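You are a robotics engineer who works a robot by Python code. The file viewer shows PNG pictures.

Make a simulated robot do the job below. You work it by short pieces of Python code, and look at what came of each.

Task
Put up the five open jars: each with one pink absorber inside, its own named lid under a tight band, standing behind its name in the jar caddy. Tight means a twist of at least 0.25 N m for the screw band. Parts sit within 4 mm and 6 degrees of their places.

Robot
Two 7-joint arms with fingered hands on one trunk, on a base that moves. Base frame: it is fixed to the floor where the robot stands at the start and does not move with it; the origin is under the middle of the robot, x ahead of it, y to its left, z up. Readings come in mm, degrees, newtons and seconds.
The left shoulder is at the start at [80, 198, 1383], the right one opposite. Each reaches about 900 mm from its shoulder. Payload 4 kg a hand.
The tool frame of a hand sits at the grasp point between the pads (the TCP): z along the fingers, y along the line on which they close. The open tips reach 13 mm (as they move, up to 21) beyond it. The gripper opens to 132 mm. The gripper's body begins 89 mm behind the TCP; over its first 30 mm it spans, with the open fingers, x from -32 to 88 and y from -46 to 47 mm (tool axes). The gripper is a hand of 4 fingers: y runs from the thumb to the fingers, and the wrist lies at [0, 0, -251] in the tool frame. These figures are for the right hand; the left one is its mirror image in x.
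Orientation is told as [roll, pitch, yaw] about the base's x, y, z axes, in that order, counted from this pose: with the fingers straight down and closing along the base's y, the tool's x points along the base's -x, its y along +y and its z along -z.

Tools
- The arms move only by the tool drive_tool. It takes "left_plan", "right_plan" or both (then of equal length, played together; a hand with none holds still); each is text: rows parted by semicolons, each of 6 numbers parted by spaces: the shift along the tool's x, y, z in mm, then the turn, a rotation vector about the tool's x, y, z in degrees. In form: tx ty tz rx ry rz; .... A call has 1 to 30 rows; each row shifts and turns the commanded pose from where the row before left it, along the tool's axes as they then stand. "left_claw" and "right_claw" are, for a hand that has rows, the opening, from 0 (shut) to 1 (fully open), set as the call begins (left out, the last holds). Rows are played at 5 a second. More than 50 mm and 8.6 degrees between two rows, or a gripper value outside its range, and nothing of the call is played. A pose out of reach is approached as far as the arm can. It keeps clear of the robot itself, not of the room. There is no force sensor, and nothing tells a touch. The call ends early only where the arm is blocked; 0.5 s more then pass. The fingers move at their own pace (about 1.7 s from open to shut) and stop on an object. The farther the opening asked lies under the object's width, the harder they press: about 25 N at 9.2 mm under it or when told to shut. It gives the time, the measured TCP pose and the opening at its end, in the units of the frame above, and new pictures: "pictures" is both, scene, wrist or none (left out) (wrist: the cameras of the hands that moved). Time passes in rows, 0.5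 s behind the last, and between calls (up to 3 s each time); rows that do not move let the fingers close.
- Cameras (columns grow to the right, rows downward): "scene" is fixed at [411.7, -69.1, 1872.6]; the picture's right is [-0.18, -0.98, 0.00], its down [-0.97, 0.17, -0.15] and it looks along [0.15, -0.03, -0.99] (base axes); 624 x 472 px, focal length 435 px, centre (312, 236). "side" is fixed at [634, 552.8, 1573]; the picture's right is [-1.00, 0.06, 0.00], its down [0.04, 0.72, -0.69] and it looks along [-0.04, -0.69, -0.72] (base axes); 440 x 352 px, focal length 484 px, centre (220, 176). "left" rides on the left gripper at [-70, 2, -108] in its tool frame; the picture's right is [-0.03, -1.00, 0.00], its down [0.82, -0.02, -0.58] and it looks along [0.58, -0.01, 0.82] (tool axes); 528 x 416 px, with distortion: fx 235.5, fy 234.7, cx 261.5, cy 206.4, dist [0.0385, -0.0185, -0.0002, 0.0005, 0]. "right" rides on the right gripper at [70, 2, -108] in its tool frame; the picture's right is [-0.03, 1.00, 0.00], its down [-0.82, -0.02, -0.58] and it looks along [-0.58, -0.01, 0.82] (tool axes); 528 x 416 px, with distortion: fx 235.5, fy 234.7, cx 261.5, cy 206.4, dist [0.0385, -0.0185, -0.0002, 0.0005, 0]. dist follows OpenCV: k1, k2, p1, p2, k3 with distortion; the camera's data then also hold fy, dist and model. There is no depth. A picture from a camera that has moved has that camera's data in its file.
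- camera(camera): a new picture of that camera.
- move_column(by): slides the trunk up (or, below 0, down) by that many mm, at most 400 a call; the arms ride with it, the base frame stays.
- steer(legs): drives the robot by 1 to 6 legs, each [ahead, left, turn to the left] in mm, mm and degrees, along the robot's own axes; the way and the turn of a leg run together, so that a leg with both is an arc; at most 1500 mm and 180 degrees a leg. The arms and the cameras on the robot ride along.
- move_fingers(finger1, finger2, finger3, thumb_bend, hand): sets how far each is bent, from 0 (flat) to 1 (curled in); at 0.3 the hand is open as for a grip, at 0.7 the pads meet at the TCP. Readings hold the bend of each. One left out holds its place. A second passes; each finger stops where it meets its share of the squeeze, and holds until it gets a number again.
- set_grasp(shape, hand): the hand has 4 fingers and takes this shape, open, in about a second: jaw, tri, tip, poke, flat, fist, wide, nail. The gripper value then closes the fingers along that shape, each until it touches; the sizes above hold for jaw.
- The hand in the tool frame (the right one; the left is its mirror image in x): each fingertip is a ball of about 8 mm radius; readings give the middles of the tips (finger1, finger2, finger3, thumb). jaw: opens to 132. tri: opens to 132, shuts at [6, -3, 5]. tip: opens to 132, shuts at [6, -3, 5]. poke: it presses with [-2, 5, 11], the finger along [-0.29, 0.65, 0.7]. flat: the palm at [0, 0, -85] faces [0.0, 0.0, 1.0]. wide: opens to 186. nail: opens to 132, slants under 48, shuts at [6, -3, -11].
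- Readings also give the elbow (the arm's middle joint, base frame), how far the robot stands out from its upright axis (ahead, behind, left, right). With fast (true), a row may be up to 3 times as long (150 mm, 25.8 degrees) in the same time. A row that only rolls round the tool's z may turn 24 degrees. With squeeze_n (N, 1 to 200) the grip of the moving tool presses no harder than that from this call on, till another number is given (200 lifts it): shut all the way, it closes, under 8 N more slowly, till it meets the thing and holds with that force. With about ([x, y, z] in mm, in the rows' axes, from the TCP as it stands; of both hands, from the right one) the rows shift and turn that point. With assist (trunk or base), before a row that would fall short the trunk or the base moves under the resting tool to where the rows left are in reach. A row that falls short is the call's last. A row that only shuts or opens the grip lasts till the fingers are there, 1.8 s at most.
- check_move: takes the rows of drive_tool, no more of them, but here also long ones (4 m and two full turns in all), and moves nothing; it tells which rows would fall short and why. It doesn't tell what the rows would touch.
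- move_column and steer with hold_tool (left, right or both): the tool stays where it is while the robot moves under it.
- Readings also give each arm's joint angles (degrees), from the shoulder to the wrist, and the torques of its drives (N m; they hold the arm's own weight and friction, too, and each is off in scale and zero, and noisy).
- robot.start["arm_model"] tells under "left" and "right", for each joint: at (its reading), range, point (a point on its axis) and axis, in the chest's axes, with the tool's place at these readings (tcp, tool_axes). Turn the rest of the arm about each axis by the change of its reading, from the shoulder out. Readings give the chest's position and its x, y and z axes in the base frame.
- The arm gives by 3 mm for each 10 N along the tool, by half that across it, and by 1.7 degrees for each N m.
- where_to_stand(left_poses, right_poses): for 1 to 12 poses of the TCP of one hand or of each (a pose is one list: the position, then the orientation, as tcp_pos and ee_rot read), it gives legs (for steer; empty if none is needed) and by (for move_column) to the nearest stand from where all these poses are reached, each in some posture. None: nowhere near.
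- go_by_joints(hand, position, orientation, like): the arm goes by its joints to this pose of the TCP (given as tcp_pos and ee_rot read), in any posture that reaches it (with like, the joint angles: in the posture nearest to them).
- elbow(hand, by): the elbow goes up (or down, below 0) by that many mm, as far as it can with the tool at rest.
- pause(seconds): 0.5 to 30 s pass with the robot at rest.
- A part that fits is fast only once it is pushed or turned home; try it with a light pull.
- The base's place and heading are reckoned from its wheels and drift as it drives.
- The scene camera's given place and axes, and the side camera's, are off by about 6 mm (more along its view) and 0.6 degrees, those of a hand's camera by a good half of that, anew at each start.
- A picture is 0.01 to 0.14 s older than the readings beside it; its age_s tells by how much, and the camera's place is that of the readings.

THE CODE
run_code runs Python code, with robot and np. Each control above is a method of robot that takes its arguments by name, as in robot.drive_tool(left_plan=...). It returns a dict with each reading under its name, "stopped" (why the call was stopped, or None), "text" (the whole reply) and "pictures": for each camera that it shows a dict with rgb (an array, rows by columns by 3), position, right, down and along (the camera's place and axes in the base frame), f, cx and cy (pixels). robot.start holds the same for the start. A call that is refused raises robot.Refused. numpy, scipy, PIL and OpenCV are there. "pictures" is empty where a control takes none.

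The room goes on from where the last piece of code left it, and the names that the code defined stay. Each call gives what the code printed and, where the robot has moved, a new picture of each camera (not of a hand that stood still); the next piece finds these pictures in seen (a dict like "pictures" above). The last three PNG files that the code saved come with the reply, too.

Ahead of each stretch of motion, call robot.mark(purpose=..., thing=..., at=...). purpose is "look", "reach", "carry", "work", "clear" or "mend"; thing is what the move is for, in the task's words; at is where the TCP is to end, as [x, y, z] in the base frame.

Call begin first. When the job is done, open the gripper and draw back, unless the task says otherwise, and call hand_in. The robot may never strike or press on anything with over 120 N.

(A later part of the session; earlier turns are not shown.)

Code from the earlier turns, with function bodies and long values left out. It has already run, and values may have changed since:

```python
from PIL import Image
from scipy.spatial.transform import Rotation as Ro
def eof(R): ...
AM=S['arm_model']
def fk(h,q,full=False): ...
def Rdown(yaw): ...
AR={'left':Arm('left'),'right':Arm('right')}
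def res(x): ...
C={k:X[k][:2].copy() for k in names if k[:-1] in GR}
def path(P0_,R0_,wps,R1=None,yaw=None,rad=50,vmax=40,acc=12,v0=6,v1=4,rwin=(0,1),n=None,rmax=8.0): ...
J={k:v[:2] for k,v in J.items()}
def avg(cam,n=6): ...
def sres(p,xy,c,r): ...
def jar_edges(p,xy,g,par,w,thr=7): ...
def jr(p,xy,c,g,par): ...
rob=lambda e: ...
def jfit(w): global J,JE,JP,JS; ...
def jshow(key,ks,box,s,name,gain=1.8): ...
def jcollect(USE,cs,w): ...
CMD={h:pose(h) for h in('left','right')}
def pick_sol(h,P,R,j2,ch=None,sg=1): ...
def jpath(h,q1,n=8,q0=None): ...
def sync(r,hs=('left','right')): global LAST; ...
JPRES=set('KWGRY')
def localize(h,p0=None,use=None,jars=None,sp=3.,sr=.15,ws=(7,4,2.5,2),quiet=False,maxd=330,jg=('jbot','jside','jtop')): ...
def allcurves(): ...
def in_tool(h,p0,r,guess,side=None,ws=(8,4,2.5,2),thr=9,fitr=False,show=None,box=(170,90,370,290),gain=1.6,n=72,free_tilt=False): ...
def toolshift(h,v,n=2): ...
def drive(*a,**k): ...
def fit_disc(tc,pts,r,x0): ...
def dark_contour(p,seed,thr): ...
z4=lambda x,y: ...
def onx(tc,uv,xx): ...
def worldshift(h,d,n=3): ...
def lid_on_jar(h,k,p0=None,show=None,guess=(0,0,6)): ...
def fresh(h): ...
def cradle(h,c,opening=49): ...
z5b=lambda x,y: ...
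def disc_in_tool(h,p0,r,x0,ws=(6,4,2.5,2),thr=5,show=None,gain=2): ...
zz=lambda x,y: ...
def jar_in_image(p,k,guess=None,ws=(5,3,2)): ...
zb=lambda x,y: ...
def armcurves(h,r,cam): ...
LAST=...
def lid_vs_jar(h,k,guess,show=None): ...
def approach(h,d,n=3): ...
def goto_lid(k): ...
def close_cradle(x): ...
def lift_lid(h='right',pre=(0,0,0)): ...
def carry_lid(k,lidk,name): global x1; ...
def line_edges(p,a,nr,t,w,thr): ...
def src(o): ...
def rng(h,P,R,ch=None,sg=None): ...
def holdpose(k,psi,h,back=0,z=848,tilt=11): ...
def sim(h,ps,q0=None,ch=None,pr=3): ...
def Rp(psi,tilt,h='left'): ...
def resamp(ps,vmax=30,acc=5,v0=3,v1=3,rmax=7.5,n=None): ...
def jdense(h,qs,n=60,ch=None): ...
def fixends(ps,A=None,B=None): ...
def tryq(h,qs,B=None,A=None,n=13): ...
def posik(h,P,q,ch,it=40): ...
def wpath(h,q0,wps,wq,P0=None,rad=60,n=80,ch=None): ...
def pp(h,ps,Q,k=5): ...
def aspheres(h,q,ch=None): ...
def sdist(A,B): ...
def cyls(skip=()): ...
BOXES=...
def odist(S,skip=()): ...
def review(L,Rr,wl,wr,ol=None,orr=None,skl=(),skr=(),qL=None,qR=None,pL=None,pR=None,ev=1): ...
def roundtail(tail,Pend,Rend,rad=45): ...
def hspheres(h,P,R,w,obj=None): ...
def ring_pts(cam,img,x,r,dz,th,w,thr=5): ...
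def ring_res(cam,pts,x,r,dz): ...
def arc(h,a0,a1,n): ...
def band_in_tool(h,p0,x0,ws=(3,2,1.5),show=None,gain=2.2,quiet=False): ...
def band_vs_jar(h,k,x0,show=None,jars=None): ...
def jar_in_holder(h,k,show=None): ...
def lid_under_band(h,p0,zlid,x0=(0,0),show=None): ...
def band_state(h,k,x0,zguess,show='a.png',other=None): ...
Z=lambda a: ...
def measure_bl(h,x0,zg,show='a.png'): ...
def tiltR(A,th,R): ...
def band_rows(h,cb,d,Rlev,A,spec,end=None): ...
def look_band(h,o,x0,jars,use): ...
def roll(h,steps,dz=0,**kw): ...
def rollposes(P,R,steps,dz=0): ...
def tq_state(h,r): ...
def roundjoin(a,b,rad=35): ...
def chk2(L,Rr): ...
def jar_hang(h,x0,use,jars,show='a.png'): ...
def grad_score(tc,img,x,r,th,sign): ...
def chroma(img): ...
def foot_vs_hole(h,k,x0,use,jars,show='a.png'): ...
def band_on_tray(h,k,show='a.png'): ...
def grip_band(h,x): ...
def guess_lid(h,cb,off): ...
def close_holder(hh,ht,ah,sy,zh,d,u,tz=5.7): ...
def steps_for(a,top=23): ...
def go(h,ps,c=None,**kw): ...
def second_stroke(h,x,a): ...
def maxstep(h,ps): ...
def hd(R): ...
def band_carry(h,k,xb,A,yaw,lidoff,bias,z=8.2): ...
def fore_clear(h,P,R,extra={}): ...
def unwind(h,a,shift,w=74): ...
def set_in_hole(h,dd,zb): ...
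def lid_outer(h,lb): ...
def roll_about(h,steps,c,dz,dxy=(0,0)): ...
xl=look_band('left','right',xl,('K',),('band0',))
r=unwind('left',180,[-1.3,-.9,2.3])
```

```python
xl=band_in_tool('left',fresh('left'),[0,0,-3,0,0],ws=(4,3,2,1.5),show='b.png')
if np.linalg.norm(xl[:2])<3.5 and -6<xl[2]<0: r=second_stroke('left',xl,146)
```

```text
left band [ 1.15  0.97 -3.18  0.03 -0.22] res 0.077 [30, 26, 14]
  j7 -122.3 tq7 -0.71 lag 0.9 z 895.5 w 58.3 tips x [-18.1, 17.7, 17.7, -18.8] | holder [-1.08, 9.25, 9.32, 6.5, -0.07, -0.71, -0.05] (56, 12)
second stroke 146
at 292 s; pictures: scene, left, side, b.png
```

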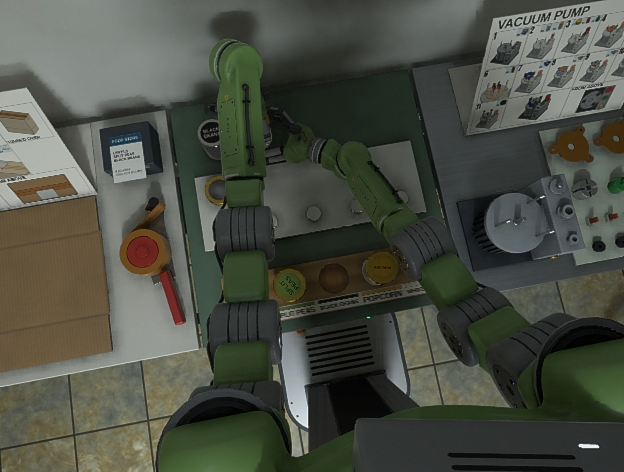

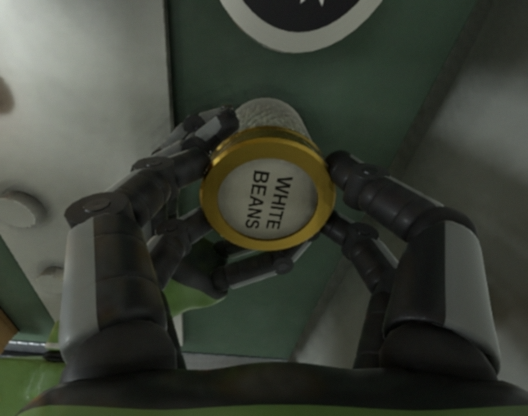

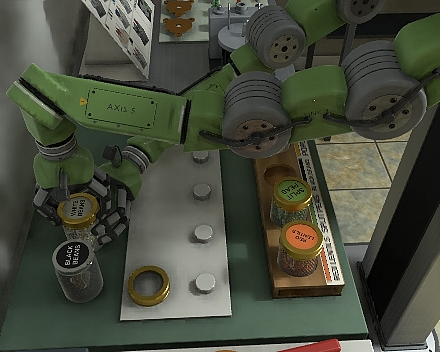

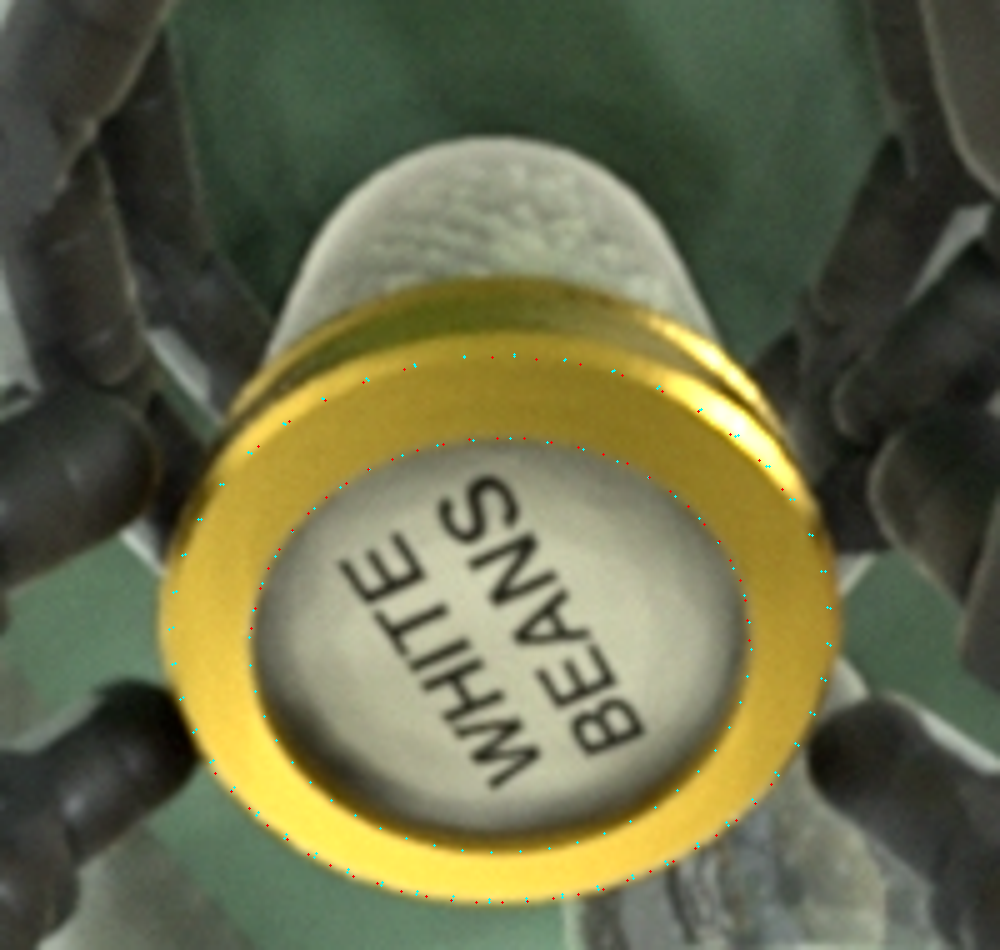

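```python
import inspect
xl=look_band('left','right',xl,('K',),('band0',))
print(tq_state('left',LAST))
print(LAST['left_joint angles'],LAST['right_joint angles'],LAST['chest position'],LAST['left_grip_width'],LAST['right_grip_width'])
Image.fromarray(fresh('scene')['rgb']).resize((1248,944),Image.BICUBIC).save('b.png')
Image.fromarray(fresh('side')['rgb']).resize((1100,880),Image.BICUBIC).save('c.png')
print(BOXES, J, {k:C[k] for k in C if k.startswith('hole') or k.startswith('band')})
```

```text
left band [ 1.33 -0.43 -3.43  0.13 -0.43] res 0.11 [30, 26, 16]
 tcp [855.6 -25.3 895.8] band top [856.1 -26.6 899.2] lean [-0.4 -0.1]
  j7 -122.3 tq7 -0.71 lag 0.9 z 895.5 w 58.3 tips x [-18.1, 17.7, 17.7, -18.8] | holder [-1.08, 9.25, 9.32, 6.5, -0.07, -0.71, -0.05] (56, 12)
(-0.71, np.float64(0.9008660391559148))
[-6.1, 41.0, 20.0, 39.4, 43.8, -124.4, -122.3] [-15.5, 18.3, 34.0, 9.9, 117.7, -48.3, -16.9] [196.8, -158.0, 1307.7] 58.3 62.8
{'caddy': ([395, -412, 800], [513, 118, 836.5]), 'tray': ([586, -410, 800], [776, 150, 808]), 'table': ([380, -900, 700], [1000, 900, 801]), 'printer': ([785, 215, 800], [915, 355, 895]), 'wall': ([1000, -2000, 0], [1100, 2000, 2500]), 'block': ([380, -720, 800], [640, -630, 1005]), 'eL0': ([765.0, 392, 805], [1000, 900, 840]), 'eR0': ([760.0, -900, 805], [1000, -550, 840]), 'eL1': ([788.5714285714286, 392, 840], [1000, 900, 875]), 'eR1': ([783.5714285714286, -900, 840], [1000, -550, 875]), 'eL2': ([812.1428571428571, 392, 875], [1000, 900, 910]), 'eR2': ([807.1428571428571, -900, 875], [1000, -550, 910]), 'eL3': ([835.7142857142857, 392, 910], [1000, 900, 945]), 'eR3': ([830.7142857142857, -900, 910], [1000, -550, 945]), 'eL4': ([859.2857142857143, 392, 945], [1000, 900, 980]), 'eR4': ([854.2857142857143, -900, 945], [1000, -550, 980]), 'eL5':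 ([882.8571428571429, 392, 980], [1000, 900, 1015]), 'eR5': ([877.8571428571429, -900, 980], [1000, -550, 1015]), 'eL6': ([906.4285714285714, 392, 1015], [1000, 900, 1050]), 'eR6': ([901.4285714285714, -900, 1015], [1000, -550, 1050]), 'eL7': ([930.0, 392, 1050], [1000, 900, 1085]), 'eR7': ([925.0, -900, 1050], [1000, -550, 1085])} {'G': array([ 844.61907111, -126.20084036]), 'K': array([848.48815869,  76.04675774]), 'R': array([ 835.18250466, -266.83643762]), 'W': array([856.71951353, -25.34189529]), 'Y': array([ 873.71721246, -362.10241768])} {'band0': array([729.27251621,  91.01935366]), 'band1': array([729.54276873, -18.86299541]), 'band2': array([ 729.82450259, -128.78248719]), 'band3': array([ 730.00373035, -238.78904596]), 'band4': array([ 730.18554937, -348.71985664]), 'hole0': array([462.38844688,  63.03572685]), 'hole1': array([462.86992658, -41.77760487]), 'hole2': array([ 463.12222341, -146.99478137]), 'hole3': array([ 463.30057945, -252.00614866]), 'hole4': array([ 463.58774885, -356.85748643])}
at 292 s; pictures: a.png, b.png, c.png
```

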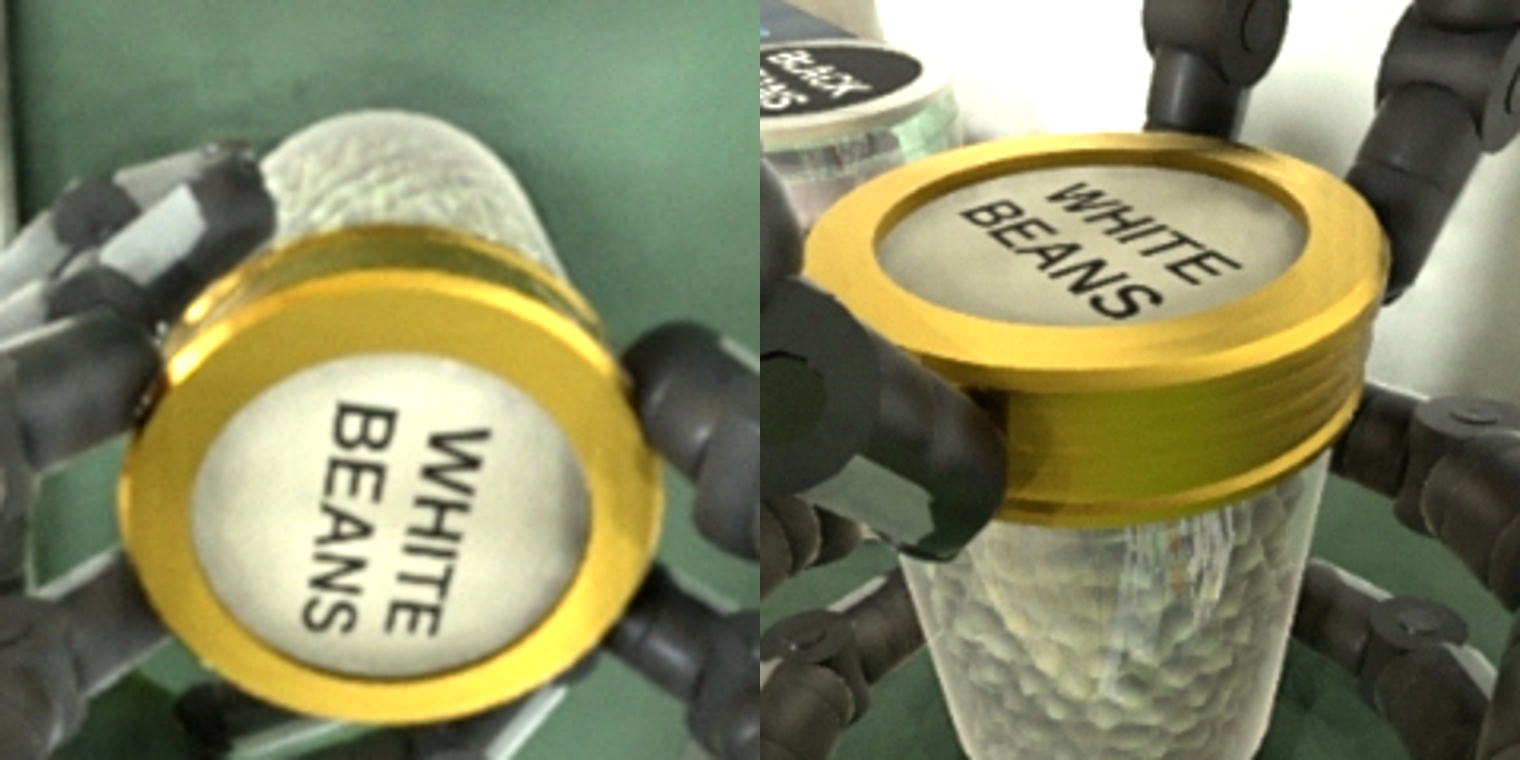

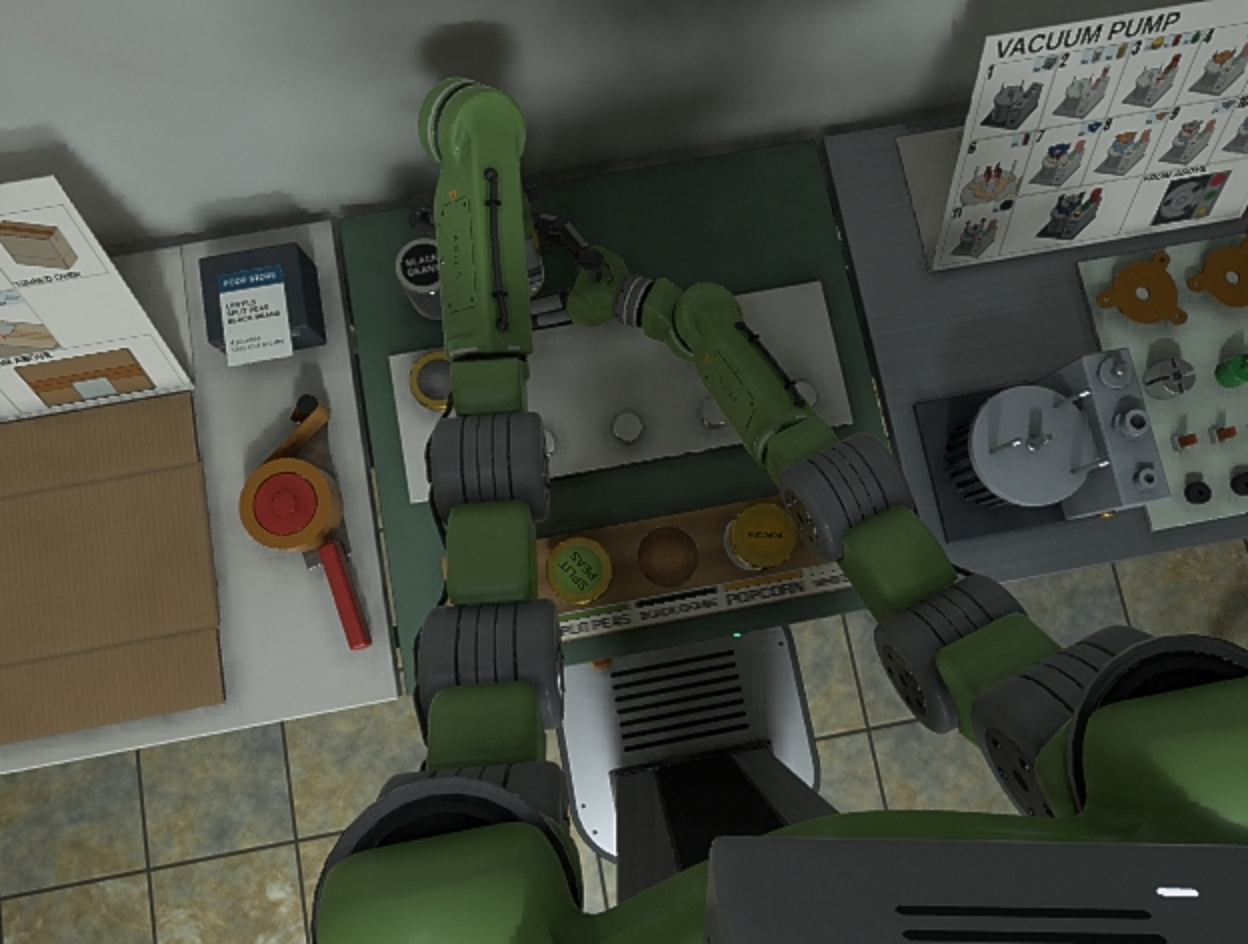

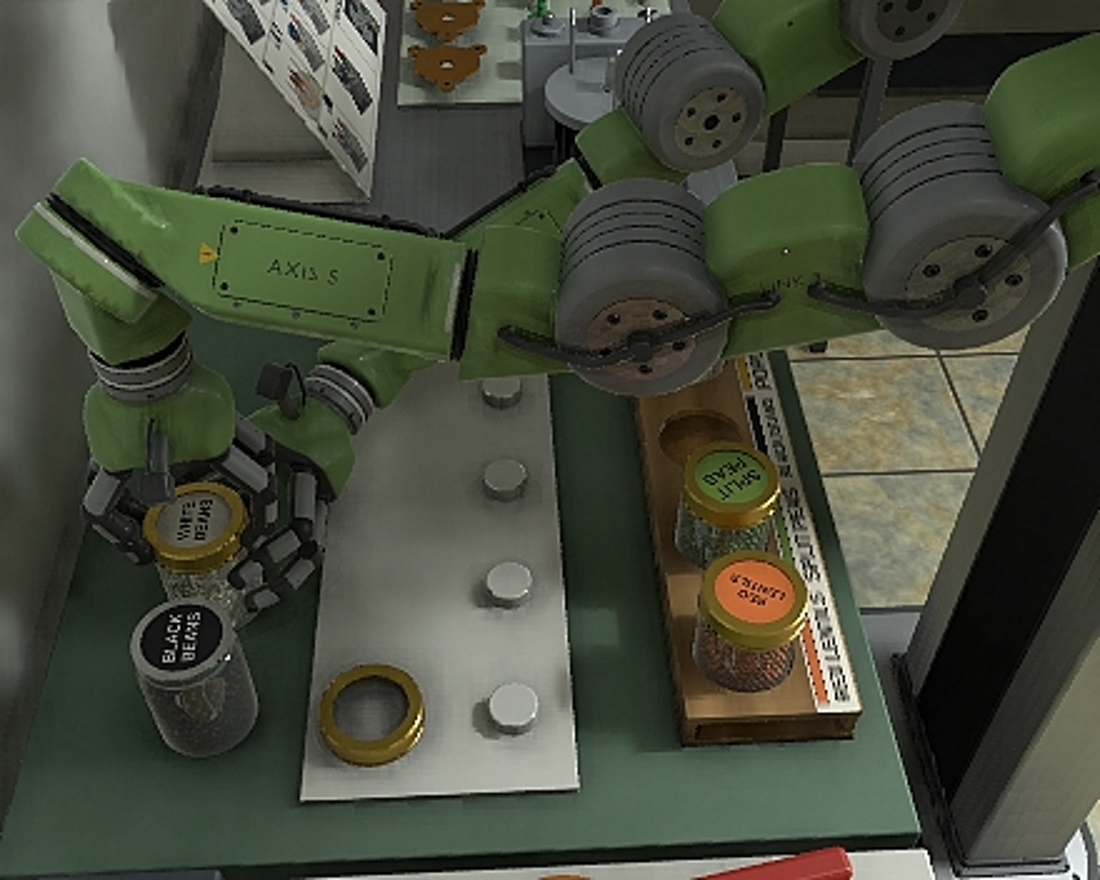

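```python
ch=np.array(LAST['chest position'])
Ph=np.r_[C['hole4'],937.5]
for z in (937.5,904):
    rng('left',np.r_[C['hole4'],z],Rdown(45),sg=-1)
qR=np.array(LAST['right_joint angles']); qL=np.array(LAST['left_joint angles'])
print(AM['right']['range'])
# right final candidates
def rfinal(j1,r,z,w):
    a=np.radians(-j1); P=np.array([274+r*np.cos(a),-356+r*np.sin(a),z]); q=np.array([j1,20,30,20,*w],float); q=posik('right',P,q,ch); return P,q
for j1,r,z,w in ((50,640,1080,[90,-28,5]),(55,640,1080,[90,-28,5]),(50,640,1080,[110,-45,-15]),(45,640,1080,[110,-45,-15]),(40,640,1080,[110,-45,-15])):
    P,q=rfinal(j1,r,z,w); R=fk('right',q)[1]; SR=np.r_[hspheres('right',P,R,88),aspheres('right',q)]
    print('R',P.round(),q.round(),hd(R),odist(SR),fk('right',q,True)[2][[1,2,3,5]].round()+ch.round())
    for yaw in (20,45,70,97):
        o=[]
        for zz in (937.5,904):
            Pl=np.r_[C['hole4'],zz]; Q=AR['left'].sols(Pl,Rdown(yaw),ch,step=2); Q=Q[(Q[:,5]<0)&(np.abs(Q[:,4])<=164)]; Q=Q[Q[:,1].argsort()]
            for ql in Q[[0,len(Q)//2,-1]]:
                H=hspheres('left',Pl,Rdown(yaw),81); A_=aspheres('left',ql)
                o.append((int(ql[1]),round(sdist(np.r_[H,A_],SR)),round(sdist(H[-8:-4],A_[10:17]))))
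        print('   ',yaw,o,odist(H,('caddy',)))
```

```text
-1 [[-65, -13, 93, 23, 47, -131, -113], [-65, -10, 78, 42, 57, -144, -104], [-65, -3, 60, 61, 73, -163, -87]]
    -1 [[-65, -14, 93, 18, 41, -121, -119], [-65, -10, 72, 45, 52, -138, -108], [-65, 3, 41, 73, 73, -163, -87]]
[[-107.0, 107.0], [-66.0, 124.0], [-26.0, 95.0], [2.0, 147.0], [-164.0, 164.0], [-164.0, 164.0], [-172.0, 172.0]]
R [ 685. -846. 1080.] [ 59. -16.  59.  55.  90. -28.   5.] (-35, -5) ('block', -8) [[ 276. -355. 1308.]
 [ 253. -316. 1147.]
 [ 325. -437. 1049.]
 [ 481. -702. 1059.]]
    20 [(-12, 59, 114), (-8, 59, 98), (-1, 59, 86), (-13, 54, 125), (-8, 54, 106), (4, 54, 86)] ('cY', 4)
    45 [(-12, 58, 89), (-8, 58, 74), (-1, 58, 63), (-13, 54, 101), (-8, 54, 82), (4, 54, 63)] ('cY', 15)
    70 [(-12, 50, 61), (-8, 50, 44), (-1, 50, 31), (-13, 52, 74), (-8, 52, 52), (4, 52, 31)] ('cY', 37)
    97 [(-12, 46, 40), (-8, 46, 20), (-1, 46, 5), (-13, 50, 55), (-8, 50, 30), (4, 50, 5)] ('cY', 49)
R [ 641. -880. 1080.] [ 64. -16.  59.  55.  90. -28.   5.] (-40, -5) ('block', -12) [[ 276. -355. 1308.]
 [ 256. -314. 1147.]
 [ 317. -441. 1049.]
 [ 450. -718. 1059.]]
    20 [(-12, 58, 114), (-8, 58, 98), (-1, 58, 86), (-13, 58, 125), (-8, 57, 106), (4, 58, 86)] ('cY', 4)
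    45 [(-12, 58, 89), (-8, 58, 74), (-1, 58, 63), (-13, 58, 101), (-8, 57, 82), (4, 58, 63)] ('cY', 15)
    70 [(-12, 58, 61), (-8, 58, 44), (-1, 58, 31), (-13, 58, 74), (-8, 57, 52), (4, 58, 31)] ('cY', 37)
    97 [(-12, 54, 40), (-8, 54, 20), (-1, 54, 5), (-13, 58, 55), (-8, 57, 30), (4, 58, 5)] ('cY', 49)
R [ 685. -846. 1080.] [ 64.  -9.  54.  50. 110. -45. -15.] (-25, -9) ('block', -24) [[ 276. -355. 1308.]
 [ 265. -333. 1142.]
 [ 328. -463. 1049.]
 [ 462. -740. 1040.]]
    20 [(-12, 58, 114), (-8, 58, 98), (-1, 58, 86), (-13, 57, 125), (-8, 59, 106), (4, 59, 86)] ('cY', 4)
    45 [(-12, 58, 89), (-8, 58, 74), (-1, 58, 63), (-13, 57, 101), (-8, 59, 82), (4, 59, 63)] ('cY', 15)
    70 [(-12, 57, 61), (-8, 57, 44), (-1, 57, 31), (-13, 57, 74), (-8, 59, 52), (4, 59, 31)] ('cY', 37)
    97 [(-12, 57, 40), (-8, 57, 20), (-1, 57, 5), (-13, 57, 55), (-8, 59, 30), (4, 59, 5)] ('cY', 49)
R [ 727. -809. 1080.] [ 59.  -9.  54.  50. 110. -45. -15.] (-20, -9) ('block', -24) [[ 276. -355. 1308.]
 [ 263. -334. 1142.]
 [ 337. -458. 1049.]
 [ 494. -722. 1040.]]
    20 [(-12, 56, 114), (-8, 56, 98), (-1, 56, 86), (-13, 53, 125), (-8, 53, 106), (4, 53, 86)] ('cY', 4)
    45 [(-12, 56, 89), (-8, 56, 74), (-1, 56, 63), (-13, 53, 101), (-8, 53, 82), (4, 53, 63)] ('cY', 15)
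    70 [(-12, 50, 61), (-8, 50, 44), (-1, 50, 31), (-13, 53, 74), (-8, 53, 52), (4, 53, 31)] ('cY', 37)
    97 [(-12, 49, 40), (-8, 49, 20), (-1, 49, 5), (-13, 51, 55), (-8, 51, 30), (4, 51, 5)] ('cY', 49)
R [ 764. -767. 1080.] [ 54.  -9.  54.  50. 110. -45. -15.] (-15, -9) ('block', -21) [[ 276. -355. 1308.]
 [ 261. -335. 1142.]
 [ 346. -452. 1049.]
 [ 525. -701. 1040.]]
    20 [(-12, 48, 114), (-8, 48, 98), (-1, 48, 86), (-13, 45, 125), (-8, 45, 106), (4, 45, 86)] ('cY', 4)
    45 [(-12, 49, 89), (-8, 49, 74), (-1, 49, 63), (-13, 45, 101), (-8, 45, 82), (4, 45, 63)] ('cY', 15)
    70 [(-12, 43, 61), (-8, 43, 44), (-1, 43, 31), (-13, 45, 74), (-8, 45, 52), (4, 45, 31)] ('cY', 37)
    97 [(-12, 39, 40), (-8, 39, 20), (-1, 39, 5), (-13, 41, 55), (-8, 41, 30), (4, 41, 5)] ('cY', 49)
at 292 s; pictures: none, as the robot has not moved
```

```python
from scipy.interpolate import PchipInterpolator
def jpath(h,qs,n=90):
    qs=np.array(qs,float); Ps=np.array([fk(h,q)[0] for q in qs]); d=np.r_[0,np.cumsum(np.linalg.norm(np.diff(Ps,axis=0),axis=1))]
    f=PchipInterpolator(d/d[-1],qs); Q=f(np.linspace(0,1,n)); return [(fk(h,q)[0]+ch,fk(h,q)[1]) for q in Q],Q
Pr,Rr_=CMD['right']; zh=Rr_[:,2].copy(); zh[2]=0; zh/=np.linalg.norm(zh)
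ret=[(Pr-zh*s+[0,0,35*(s/110)**1.5],Rr_) for s in np.linspace(0,110,23)]
q1=sim('right',ret,pr=0)[-1]; print(q1.round())
sw,Qs=jpath('right',[q1,[12,-4,52,28,120,-46,-20],[34,8,52,34,118,-46,-18],[56,22,47,29,114,-46,-16]])
sw=fixends(sw,A=ret[-1]); pp('right',sw,Qs,10)
dense=roundjoin(ret,sw,45)
RP=[(Pr,Rr_)]*2+resamp(dense,vmax=47,acc=9,v0=5,v1=6,rmax=7.5); print(len(RP))
Pl,Rl=CMD['left']; print(eof(Rl))
hov4=np.r_[C['hole4'],937.5]
LP=path(Pl,Rl,[Pl+[0,0,53],[585,-352,949],np.r_[C['hole4'],949],hov4],yaw=283-97,rwin=(.03,.9),vmax=40,acc=9,rad=[25,70,10],v0=5,v1=3,rmax=8.4); print(len(LP))
LP=[(Pl,Rl)]*5+LP
JPRES.discard('W')
_=review(LP,RP,60,88,ol='jar',ev=1)
```

```text
[ -4. -14.  69.  14. 108. -60.  -2.]
0 [ 797. -121.  882.] (57, 12) cam [0.11 0.17 0.98] [ -4. -14.  69.  14. 108. -60.  -2.] elb [ 393. -347. 1078.] wr [ 663. -328.  932.]
10 [ 857. -201.  895.] (42, 7) cam [0.03 0.13 0.99] [  2. -10.  60.  20. 115. -53. -12.] elb [ 398. -360. 1061.] wr [ 673. -369.  924.]
20 [ 899. -288.  918.] (30, 2) cam [-0.03  0.13  0.99] [  8.  -6.  53.  26. 119. -47. -19.] elb [ 404. -374. 1053.] wr [ 682. -414.  929.]
30 [ 929. -368.  973.] (23, -2) cam [-0.11  0.16  0.98] [ 15.  -3.  52.  29. 120. -46. -20.] elb [ 415. -392. 1058.] wr [ 698. -465.  963.]
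40 [ 943. -448. 1032.] (17, -7) cam [-0.18  0.2   0.96] [ 21.   1.  52.  32. 120. -46. -19.] elb [ 424. -412. 1068.] wr [ 704. -520. 1003.]
50 [ 942. -531. 1086.] (11, -10) cam [-0.23  0.26  0.94] [ 28.   4.  52.  33. 119. -46. -19.] elb [ 429. -435. 1078.] wr [ 699. -577. 1041.]
60 [ 928. -615. 1135.] (5, -13) cam [-0.24  0.33  0.91] [ 34.   8.  52.  34. 118. -46. -18.] elb [ 431. -461. 1090.] wr [ 684. -635. 1076.]
70 [ 900. -703. 1169.] (-2, -15) cam [-0.23  0.39  0.89] [ 42.  13.  51.  33. 117. -46. -17.] elb [ 428. -490. 1102.] wr [ 658. -694. 1104.]
80 [ 860. -791. 1186.] (-9, -15) cam [-0.17  0.43  0.89] [ 49.  17.  49.  32. 115. -46. -17.] elb [ 419. -520. 1114.] wr [ 621. -752. 1122.]
89 [ 812. -871. 1193.] (-16, -14) cam [-0.1   0.45  0.89] [ 56.  22.  47.  29. 114. -46. -16.] elb [ 406. -548. 1126.] wr [ 578. -803. 1133.]
28
[ 0.  0. 97.]
27
0 L [856, -27, 897] [-7, 42, 19, 39, 43, -124, -123] ('table', -2) | R [857, -29, 847] [-15, 20, 32, 9, 118, -50, -17] ('tray', 18) | LR 6
1 L [856, -27, 897] [-7, 42, 19, 39, 43, -124, -123] ('table', -2) | R [857, -29, 847] [-15, 20, 32, 9, 118, -50, -17] ('tray', 18) | LR 6
2 L [856, -27, 897] [-7, 42, 19, 39, 43, -124, -123] ('table', -2) | R [852, -37, 848] [-14, 17, 35, 10, 117, -50, -16] ('tray', 19) | LR 6
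3 L [856, -27, 897] [-7, 42, 19, 39, 43, -124, -123] ('table', -2) | R [843, -51, 851] [-13, 11, 42, 10, 115, -52, -13] ('tray', 21) | LR 9
4 L [856, -27, 897] [-7, 42, 19, 39, 43, -124, -123] ('table', -2) | R [829, -72, 858] [-10, 3, 51, 10, 113, -54, -10] ('tray', 25) | LR 21
5 L [856, -27, 906] [-7, 42, 20, 39, 44, -126, -122] ('table', 8) | R [813, -100, 871] [-7, -8, 62, 12, 111, -55, -7] ('tray', 36) | LR 32
6 L [856, -27, 925] [-7, 41, 23, 38, 47, -129, -116] ('table', 26) | R [816, -139, 884] [-3, -14, 67, 15, 112, -56, -8] ('tray', 48) | LR 51
7 L [850, -33, 945] [-7, 39, 29, 38, 50, -134, -104] ('K', 38) | R [842, -176, 891] [0, -11, 64, 16, 114, -55, -11] ('tray', 56) | LR 65
8 L [836, -50, 950] [-9, 35, 35, 38, 52, -137, -92] ('table', 51) | R [865, -215, 898] [3, -9, 61, 17, 117, -52, -15] ('tray', 60) | LR 77
9 L [821, -68, 950] [-11, 30, 40, 38, 53, -138, -80] ('table', 51) | R [885, -255, 907] [6, -8, 59, 18, 120, -49, -19] ('pump', 59) | LR 100
10 L [807, -86, 950] [-13, 26, 45, 37, 54, -140, -69] ('tray', 50) | R [902, -295, 921] [9, -6, 58, 19, 122, -48, -22] ('pump', 48) | LR 117
11 L [792, -103, 950] [-15, 22, 50, 37, 54, -140, -58] ('tray', 46) | R [917, -332, 944] [12, -5, 57, 20, 123, -47, -24] ('pump', 39) | LR 133
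12 L [777, -121, 950] [-18, 19, 54, 36, 54, -140, -47] ('tray', 44) | R [929, -366, 971] [14, -3, 58, 21, 124, -47, -24] ('pump', 35) | LR 150
13 L [762, -139, 949] [-20, 16, 58, 35, 54, -140, -36] ('tray', 44) | R [937, -401, 998] [17, -2, 59, 21, 124, -47, -24] ('wall', 31) | LR 171
14 L [747, -157, 949] [-23, 13, 62, 34, 54, -140, -26] ('tray', 44) | R [942, -438, 1025] [20, 0, 59, 22, 124, -47, -24] ('eR6', 26) | LR 195
15 L [733, -174, 949] [-25, 11, 65, 32, 53, -139, -15] ('tray', 44) | R [945, -476, 1051] [23, 1, 60, 22, 124, -47, -24] ('eR6', -10) | LR 220
16 L [718, -192, 949] [-28, 9, 68, 31, 53, -138, -5] ('tray', 44) | R [944, -514, 1076] [26, 3, 60, 22, 124, -47, -24] ('eR7', -9) | LR 217
17 L [703, -210, 949] [-30, 7, 71, 29, 52, -137, 5] ('tray', 44) | R [940, -553, 1099] [29, 4, 61, 22, 123, -47, -24] ('eR7', 3) | LR 198
18 L [688, -228, 949] [-33, 6, 74, 27, 51, -136, 16] ('tray', 44) | R [933, -592, 1122] [32, 6, 61, 22, 123, -48, -24] ('eR7', -4) | LR 181
19 L [674, -246, 949] [-36, 5, 76, 25, 50, -135, 26] ('tray', 44) | R [924, -631, 1143] [36, 8, 61, 22, 123, -48, -23] ('eR7', 12) | LR 166
20 L [659, -263, 949] [-38, 5, 78, 23, 49, -134, 36] ('tray', 44) | R [911, -672, 1159] [39, 10, 61, 22, 122, -48, -23] ('eR7', 29) | LR 153
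21 L [644, -281, 949] [-41, 4, 79, 21, 49, -132, 46] ('tray', 44) | R [896, -713, 1172] [42, 12, 60, 21, 122, -47, -23] ('eR7', 45) | LR 144
22 L [629, -299, 949] [-44, 5, 80, 19, 48, -131, 56] ('tray', 44) | R [879, -754, 1181] [46, 14, 59, 20, 121, -47, -23] ('block', 51) | LR 135
23 L [613, -316, 949] [-46, 5, 81, 17, 47, -130, 67] ('tray', 44) | R [859, -793, 1186] [49, 16, 58, 19, 121, -47, -23] ('block', 56) | LR 129
24 L [595, -330, 949] [-49, 5, 83, 15, 46, -128, 77] ('tray', 44) | R [842, -824, 1189] [52, 18, 57, 18, 120, -47, -23] ('block', 58) | LR 123
25 L [575, -342, 949] [-52, 4, 85, 13, 45, -127, 87] ('tray', 44) | R [828, -847, 1191] [54, 20, 57, 17, 120, -47, -22] ('block', 60) | LR 116
26 L [554, -350, 949] [-54, 1, 88, 11, 45, -127, 98] ('caddy', 29) | R [818, -862, 1192] [55, 21, 56, 17, 120, -47, -22] ('block', 61) | LR 110
27 L [531, -354, 949] [-57, -2, 92, 10, 44, -126, 108] ('caddy', 18) | R [812, -871, 1193] [56, 21, 56, 16, 119, -47, -22] ('block', 63) | LR 102
28 L [505, -355, 949] [-60, -6, 95, 13, 45, -127, 118] ('caddy', 15) | R [812, -871, 1193] [56, 21, 56, 16, 119, -47, -22] ('block', 63) | LR 84
29 L [480, -356, 949] [-63, -10, 95, 20, 48, -131, 123] ('caddy', 15) | R [812, -871, 1193] [56, 21, 56, 16, 119, -47, -22] ('block', 63) | LR 61
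30 L [465, -357, 945] [-65, -13, 95, 22, 48, -131, 125] ('caddy', 11) | R [812, -871, 1193] [56, 21, 56, 16, 119, -47, -22] ('block', 63) | LR 48
31 L [464, -357, 938] [-65, -13, 94, 22, 47, -130, 125] ('caddy', 4) | R [812, -871, 1193] [56, 21, 56, 16, 119, -47, -22] ('block', 63) | LR 47
at 292 s; pictures: none, as the robot has not moved
```

```python
ret=[(Pr-zh*s+[0,0,42*(s/105)**1.5],Rr_) for s in np.linspace(0,105,23)]
q1=sim('right',ret,pr=0)[-1]
sw,Qs=wpath('right',q1,[(848,-290,985),(862,-470,1085),(835,-660,1150),(775,-835,1175)],[(112,-62,-10),(116,-60,-16),(118,-55,-18),(116,-50,-17)],P0=ret[-1][0],rad=90)
sw=fixends(sw,A=ret[-1]); pp('right',sw,Qs,10)
dense=roundjoin(ret,sw,45)
RP=[(Pr,Rr_)]*2+resamp(dense,vmax=47,acc=9,v0=6,v1=6,rmax=7.5); print(len(RP))
LP=path(Pl,Rl,[Pl+[0,0,53],[585,-352,949],np.r_[C['hole4'],949],hov4],yaw=272-97,rwin=(.03,.88),vmax=40,acc=10,rad=[25,70,10],v0=6,v1=3,rmax=8.4); print(len(LP))
LP=[(Pl,Rl)]*(30-len(LP))+LP
_=review(LP,RP,60,88,ol='jar',ev=1,skl=('table',))
print(maxstep('left',LP),maxstep('right',RP)); chk2(LP,RP)
```

```text
0 [ 800. -117.  889.] (57, 12) cam [0.11 0.17 0.98] [ -5. -14.  70.  13. 108. -59.  -1.] elb [ 394. -346. 1081.] wr [ 666. -323.  939.]
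10 [ 824. -203.  937.] (48, 7) cam [-0.02  0.18  0.98] [  5. -21.  77.  18. 110. -61.  -6.] elb [ 374. -364. 1086.] wr [ 657. -388.  967.]
20 [ 844. -289.  984.] (39, 3) cam [-0.12  0.22  0.97] [ 14. -24.  81.  22. 112. -62. -10.] elb [ 365. -377. 1092.] wr [ 649. -447.  997.]
30 [ 855. -377. 1033.] (30, -2) cam [-0.19  0.28  0.94] [ 22. -25.  84.  24. 114. -61. -13.] elb [ 360. -389. 1099.] wr [ 637. -502. 1026.]
40 [ 858. -466. 1079.] (21, -6) cam [-0.23  0.34  0.91] [ 30. -23.  85.  25. 116. -60. -16.] elb [ 361. -404. 1106.] wr [ 624. -555. 1054.]
50 [ 849. -560. 1116.] (11, -9) cam [-0.22  0.39  0.89] [ 38. -20.  85.  25. 117. -58. -17.] elb [ 364. -423. 1112.] wr [ 606. -609. 1077.]
60 [ 832. -655. 1145.] (2, -11) cam [-0.19  0.42  0.89] [ 45. -14.  83.  22. 118. -55. -18.] elb [ 368. -447. 1121.] wr [ 586. -663. 1096.]
70 [ 804. -750. 1163.] (-7, -12) cam [-0.13  0.43  0.89] [ 52.  -6.  80.  19. 117. -52. -18.] elb [ 371. -477. 1131.] wr [ 560. -719. 1111.]
79 [ 775. -835. 1175.] (-15, -11) cam [-0.07  0.42  0.9 ] [ 58.   4.  75.  14. 116. -50. -17.] elb [ 374. -511. 1145.] wr [ 537. -770. 1126.]
26
26
0 L [856, -27, 897] [-7, 42, 19, 39, 43, -124, -123] ('K', 32) | R [857, -29, 847] [-15, 20, 32, 9, 118, -50, -17] ('tray', 18) | LR 6
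1 L [856, -27, 897] [-7, 42, 19, 39, 43, -124, -123] ('K', 32) | R [857, -29, 847] [-15, 20, 32, 9, 118, -50, -17] ('tray', 18) | LR 6
2 L [856, -27, 897] [-7, 42, 19, 39, 43, -124, -123] ('K', 32) | R [852, -37, 848] [-14, 17, 36, 9, 117, -50, -16] ('tray', 19) | LR 6
3 L [856, -27, 897] [-7, 42, 19, 39, 43, -124, -123] ('K', 32) | R [842, -52, 853] [-13, 10, 43, 10, 115, -52, -13] ('tray', 22) | LR 10
4 L [856, -27, 908] [-7, 42, 20, 39, 44, -126, -122] ('K', 32) | R [828, -74, 862] [-10, 2, 53, 10, 112, -54, -9] ('tray', 29) | LR 24
5 L [856, -27, 928] [-7, 41, 24, 38, 47, -130, -115] ('K', 32) | R [813, -101, 878] [-7, -9, 64, 12, 110, -56, -7] ('tray', 43) | LR 41
6 L [848, -36, 947] [-7, 39, 30, 38, 50, -135, -102] ('K', 41) | R [808, -138, 900] [-3, -16, 72, 15, 109, -58, -5] ('cY', 61) | LR 50
7 L [833, -54, 950] [-9, 34, 36, 38, 52, -137, -90] ('K', 60) | R [817, -177, 922] [2, -19, 75, 17, 109, -61, -5] ('cY', 78) | LR 40
8 L [818, -72, 950] [-12, 29, 41, 38, 53, -139, -79] ('tray', 55) | R [827, -215, 944] [6, -22, 77, 19, 110, -61, -7] ('pump', 68) | LR 42
9 L [803, -90, 950] [-14, 25, 46, 38, 54, -140, -67] ('tray', 48) | R [837, -254, 965] [10, -23, 79, 21, 111, -62, -8] ('pump', 56) | LR 55
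10 L [788, -108, 950] [-16, 22, 51, 37, 54, -140, -56] ('tray', 45) | R [845, -293, 987] [14, -24, 80, 23, 112, -62, -10] ('pump', 48) | LR 73
11 L [772, -127, 949] [-19, 18, 55, 36, 54, -141, -46] ('tray', 44) | R [851, -333, 1009] [18, -25, 81, 25, 113, -62, -11] ('pump', 44) | LR 92
12 L [757, -145, 949] [-21, 15, 59, 35, 54, -140, -35] ('tray', 44) | R [854, -373, 1031] [22, -25, 82, 26, 114, -61, -13] ('pump', 44) | LR 114
13 L [742, -163, 949] [-23, 13, 63, 34, 54, -140, -24] ('tray', 44) | R [857, -413, 1053] [25, -24, 83, 27, 114, -61, -14] ('pump', 50) | LR 139
14 L [727, -181, 949] [-26, 10, 66, 32, 53, -139, -14] ('tray', 44) | R [858, -453, 1073] [29, -24, 83, 28, 115, -60, -15] ('block', 46) | LR 166
15 L [712, -200, 949] [-29, 8, 69, 31, 53, -138, -4] ('tray', 44) | R [856, -495, 1091] [32, -22, 83, 28, 115, -59, -15] ('block', 33) | LR 194
16 L [697, -218, 949] [-31, 7, 72, 29, 52, -137, 7] ('tray', 44) | R [852, -537, 1108] [36, -20, 83, 28, 116, -58, -16] ('block', 27) | LR 209
17 L [681, -236, 949] [-34, 6, 74, 27, 51, -136, 17] ('tray', 44) | R [846, -580, 1123] [39, -18, 82, 28, 116, -57, -16] ('block', 28) | LR 198
18 L [666, -254, 949] [-37, 5, 76, 25, 50, -135, 27] ('tray', 44) | R [839, -623, 1136] [42, -16, 82, 27, 117, -56, -16] ('block', 35) | LR 182
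19 L [651, -273, 949] [-40, 4, 78, 23, 49, -134, 37] ('tray', 44) | R [829, -666, 1147] [46, -13, 81, 26, 117, -54, -16] ('block', 40) | LR 168
20 L [636, -291, 949] [-43, 5, 79, 21, 48, -132, 47] ('tray', 44) | R [817, -709, 1156] [49, -9, 79, 24, 116, -53, -16] ('block', 43) | LR 155
21 L [620, -309, 949] [-45, 5, 80, 19, 48, -131, 57] ('tray', 44) | R [804, -750, 1163] [52, -6, 78, 23, 116, -52, -16] ('block', 48) | LR 144
22 L [603, -325, 949] [-48, 5, 82, 17, 47, -129, 68] ('tray', 44) | R [793, -783, 1168] [54, -2, 76, 21, 115, -51, -16] ('block', 50) | LR 133
23 L [583, -338, 949] [-51, 4, 84, 15, 46, -128, 78] ('tray', 44) | R [784, -808, 1171] [56, 0, 75, 20, 115, -50, -15] ('block', 52) | LR 122
24 L [561, -348, 949] [-54, 2, 87, 13, 45, -127, 88] ('caddy', 34) | R [778, -826, 1174] [57, 3, 74, 18, 115, -50, -15] ('block', 56) | LR 111
25 L [538, -353, 949] [-56, -1, 90, 12, 45, -127, 99] ('caddy', 21) | R [775, -835, 1175] [58, 4, 73, 18, 114, -50, -15] ('block', 58) | LR 100
26 L [509, -355, 949] [-59, -6, 95, 12, 45, -127, 106] ('caddy', 15) | R [775, -835, 1175] [58, 4, 73, 18, 114, -50, -15] ('block', 58) | LR 80
27 L [481, -356, 949] [-63, -10, 95, 19, 48, -131, 112] ('caddy', 15) | R [775, -835, 1175] [58, 4, 73, 18, 114, -50, -15] ('block', 58) | LR 58
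28 L [465, -357, 945] [-64, -13, 95, 22, 48, -131, 114] ('caddy', 11) | R [775, -835, 1175] [58, 4, 73, 18, 114, -50, -15] ('block', 58) | LR 48
29 L [464, -357, 938] [-65, -13, 94, 22, 47, -130, 114] ('caddy', 4) | R [775, -835, 1175] [58, 4, 73, 18, 114, -50, -15] ('block', 58) | LR 50
(np.float64(29.8), np.float64(8.3)) (np.float64(45.6), np.float64(5.27))
30 2 ['every row is in reach']
at 292 s; pictures: scene, side
```

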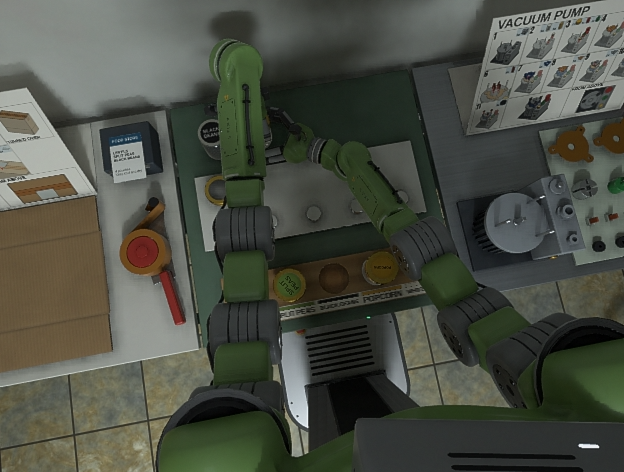

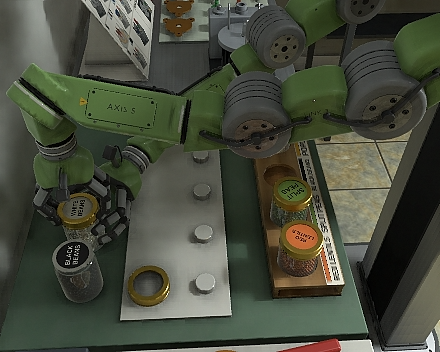

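```python
sw,Qs=wpath('right',q1,[(858,-290,1000),(876,-470,1125),(848,-660,1195),(785,-835,1210)],[(112,-60,-10),(116,-58,-16),(118,-53,-18),(116,-48,-17)],P0=ret[-1][0],rad=90)
sw=fixends(sw,A=ret[-1])
dense=roundjoin(ret,sw,45)
RP=[(Pr,Rr_)]*2+resamp(dense,vmax=47,acc=9,v0=6,v1=6,rmax=7.5); print(len(RP))
_=review(LP,RP,60,88,ol='jar',ev=2,skl=('table',))
def allelb(h,P,R,skip=('table',),w=88):
    Q=AR[h].sols(P,R,ch,step=2); Q=Q[(Q[:,5]<0)&(np.abs(Q[:,4])<=164)]; Q=Q[Q[:,1].argsort()]
    return int(Q[0,0]),[(int(q[1]),int(q[2]),int(q[3]),odist(aspheres(h,q),skip)) for q in Q[np.linspace(0,len(Q)-1,4).astype(int)]]
for i in range(4,len(RP),2): print(i,allelb('right',*RP[i]))
print(maxstep('left',LP),maxstep('right',RP))
```

```text
26
0 L [856, -27, 897] [-7, 42, 19, 39, 43, -124, -123] ('K', 32) | R [857, -29, 847] [-15, 20, 32, 9, 118, -50, -17] ('tray', 18) | LR 6
2 L [856, -27, 897] [-7, 42, 19, 39, 43, -124, -123] ('K', 32) | R [852, -38, 848] [-14, 16, 36, 9, 117, -50, -16] ('tray', 19) | LR 6
4 L [856, -27, 908] [-7, 42, 20, 39, 44, -126, -122] ('K', 32) | R [827, -75, 863] [-10, 1, 54, 10, 112, -54, -9] ('tray', 29) | LR 24
6 L [848, -36, 947] [-7, 39, 30, 38, 50, -135, -102] ('K', 41) | R [810, -141, 904] [-2, -17, 72, 15, 109, -58, -5] ('cY', 63) | LR 48
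8 L [818, -72, 950] [-12, 29, 41, 38, 53, -139, -79] ('tray', 55) | R [833, -217, 953] [6, -22, 78, 19, 110, -60, -7] ('pump', 72) | LR 41
10 L [788, -108, 950] [-16, 22, 51, 37, 54, -140, -56] ('tray', 45) | R [854, -292, 1003] [13, -23, 81, 23, 112, -60, -10] ('pump', 57) | LR 75
12 L [757, -145, 949] [-21, 15, 59, 35, 54, -140, -35] ('tray', 44) | R [866, -369, 1055] [20, -24, 83, 26, 113, -59, -12] ('pump', 60) | LR 121
14 L [727, -181, 949] [-26, 10, 66, 32, 53, -139, -14] ('tray', 44) | R [871, -446, 1106] [27, -21, 84, 28, 115, -58, -14] ('eR7', 57) | LR 172
16 L [697, -218, 949] [-31, 7, 72, 29, 52, -137, 7] ('tray', 44) | R [867, -530, 1146] [34, -18, 84, 28, 116, -57, -16] ('block', 54) | LR 209
18 L [666, -254, 949] [-37, 5, 76, 25, 50, -135, 27] ('tray', 44) | R [853, -616, 1177] [41, -13, 82, 27, 117, -54, -16] ('block', 61) | LR 176
20 L [636, -291, 949] [-43, 5, 79, 21, 48, -132, 47] ('tray', 44) | R [831, -704, 1197] [47, -6, 80, 24, 116, -51, -16] ('block', 66) | LR 152
22 L [603, -325, 949] [-48, 5, 82, 17, 47, -129, 68] ('tray', 44) | R [804, -781, 1205] [53, 0, 77, 21, 115, -49, -16] ('block', 67) | LR 131
24 L [561, -348, 949] [-54, 2, 87, 13, 45, -127, 88] ('caddy', 34) | R [788, -825, 1209] [56, 5, 74, 19, 115, -48, -15] ('block', 70) | LR 110
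26 L [509, -355, 949] [-59, -6, 95, 12, 45, -127, 106] ('caddy', 15) | R [785, -835, 1210] [57, 6, 74, 18, 114, -48, -15] ('block', 71) | LR 80
28 L [465, -357, 945] [-64, -13, 95, 22, 48, -131, 114] ('caddy', 11) | R [785, -835, 1210] [57, 6, 74, 18, 114, -48, -15] ('block', 71) | LR 49
29 L [464, -357, 938] [-65, -13, 94, 22, 47, -130, 114] ('caddy', 4) | R [785, -835, 1210] [57, 6, 74, 18, 114, -48, -15] ('block', 71) | LR 48
4 (-10, [(0, 48, 19, ('cY', 37)), (1, 54, 8, ('cY', 49)), (2, 34, 37, ('cY', 17)), (13, 5, 61, ('cY', 0))])
6 (-2, [(-17, 68, 21, ('cY', 58)), (-16, 60, 32, ('cY', 49)), (-11, 43, 50, ('cY', 36)), (16, -18, 92, ('cY', 18))])
8 (5, [(-21, 79, 16, ('pump', 73)), (-20, 85, 5, ('pump', 77)), (-13, 45, 56, ('pump', 61)), (17, -19, 99, ('cY', 45))])
10 (13, [(-23, 84, 17, ('pump', 60)), (-22, 90, 6, ('pump', 65)), (-17, 56, 51, ('pump', 44)), (1, 13, 85, ('pump', 32))])
12 (20, [(-23, 88, 17, ('pump', 64)), (-22, 76, 34, ('pump', 54)), (-15, 55, 56, ('pump', 39)), (5, 8, 92, ('pump', 16))])
14 (27, [(-21, 91, 17, ('block', 63)), (-19, 74, 39, ('block', 63)), (-8, 45, 67, ('pump', 35)), (20, -13, 105, ('pump', 9))])
16 (33, [(-18, 90, 18, ('block', 53)), (-16, 78, 35, ('block', 53)), (-9, 57, 56, ('pump', 51)), (10, 13, 90, ('pump', 16))])
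18 (40, [(-13, 89, 16, ('block', 65)), (-12, 78, 32, ('block', 59)), (-5, 57, 54, ('block', 49)), (13, 14, 88, ('pump', 24))])
20 (47, [(-6, 82, 21, ('block', 68)), (-5, 91, 4, ('block', 78)), (3, 46, 60, ('block', 35)), (37, -24, 105, ('block', 15))])
22 (52, [(0, 78, 17, ('block', 70)), (0, 85, 6, ('block', 81)), (6, 50, 51, ('block', 35)), (21, 15, 80, ('block', 8))])
24 (55, [(4, 72, 21, ('block', 67)), (6, 63, 32, ('block', 52)), (10, 47, 50, ('block', 31)), (26, 9, 80, ('block', 3))])
(np.float64(29.8), np.float64(8.3)) (np.float64(46.5), np.float64(5.44))
at 292 s; pictures: none, as the robot has not moved
```

```python
robot.mark(purpose='work',thing='screw band of the white beans jar',at=CMD['left'][0].round().tolist())
r=go('left',rollposes(*CMD['left'],[3,2]),quiet=True); t7,lag=tq_state('left',r)
assert lag>.7 and not r['stopped']
Pl,Rl=CMD['left']; y0=eof(Rl)[2]; print(y0)
LP=path(Pl,Rl,[Pl+[0,0,53],[585,-352,949],np.r_[C['hole4'],949],hov4],yaw=268-y0,rwin=(.03,.88),vmax=40,acc=10,rad=[25,70,10],v0=6,v1=3,rmax=8.4); print(len(LP))
assert len(LP)<=26
LP=[(Pl,Rl)]*(30-len(LP))+LP
RPx=(RP+[RP[-1]]*30)[:30]
robot.mark(purpose='carry',thing='white beans jar to its place in the jar caddy',at=hov4.round().tolist())
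r=drive(LP,RPx,rc=88)
print(r['left_joint angles'],r['right_joint angles'],r['chest position'])
```

```text
j7 -126.4 tq7 -1.14 lag 1.4 z 895.5 w 58.3 tips x [-18.1, 17.7, 17.7, -18.8] | holder [-1.71, 9.27, 9.24, 6.62, -0.13, -0.67, -0.12] (56, 12)
91.99999999999997
26
t 300.7 stopped None chest [193.7, -161.5, 1308.4]
  left [462.8, -358.2, 938.4] [0.0, -0.2, -91.8] err [-0.8, -1.3, 0.9] [-0.2, 0.01, 0.2] w 58.3 
    q [-64.4, -12.7, 87.0, 33.2, 51.6, -136.8, 114.3] tq [0.05, 12.69, 12.65, 8.68, 0.05, -0.2, -0.29] 
    tips [[-18.1, 37.1, 4.9], [17.7, 36.7, 4.0], [17.7, -38.4, 4.6], [-18.8, -36.6, 5.0]]
  right [784.7, -833.3, 1210.7] [121.6, 62.9, -76.6] err [-0.3, 1.7, 0.7] [-0.12, -0.24, 0.02] w 85.6 
    q [56.1, 5.7, 67.1, 28.8, 110.0, -46.5, -9.9] tq [0.2, 10.32, 11.5, 9.32, 0.6, 0.2, 0.09] 
    tips [[17.9, 52.3, 5.8], [-18.4, 51.9, 5.6], [-17.7, -52.3, 5.2], [18.9, -52.3, 5.1]]
[-64.4, -12.7, 87.0, 33.2, 51.6, -136.8, 114.3] [56.1, 5.7, 67.1, 28.8, 110.0, -46.5, -9.9] [193.7, -161.5, 1308.4]
at 301 s; pictures: scene, right, left, side
```

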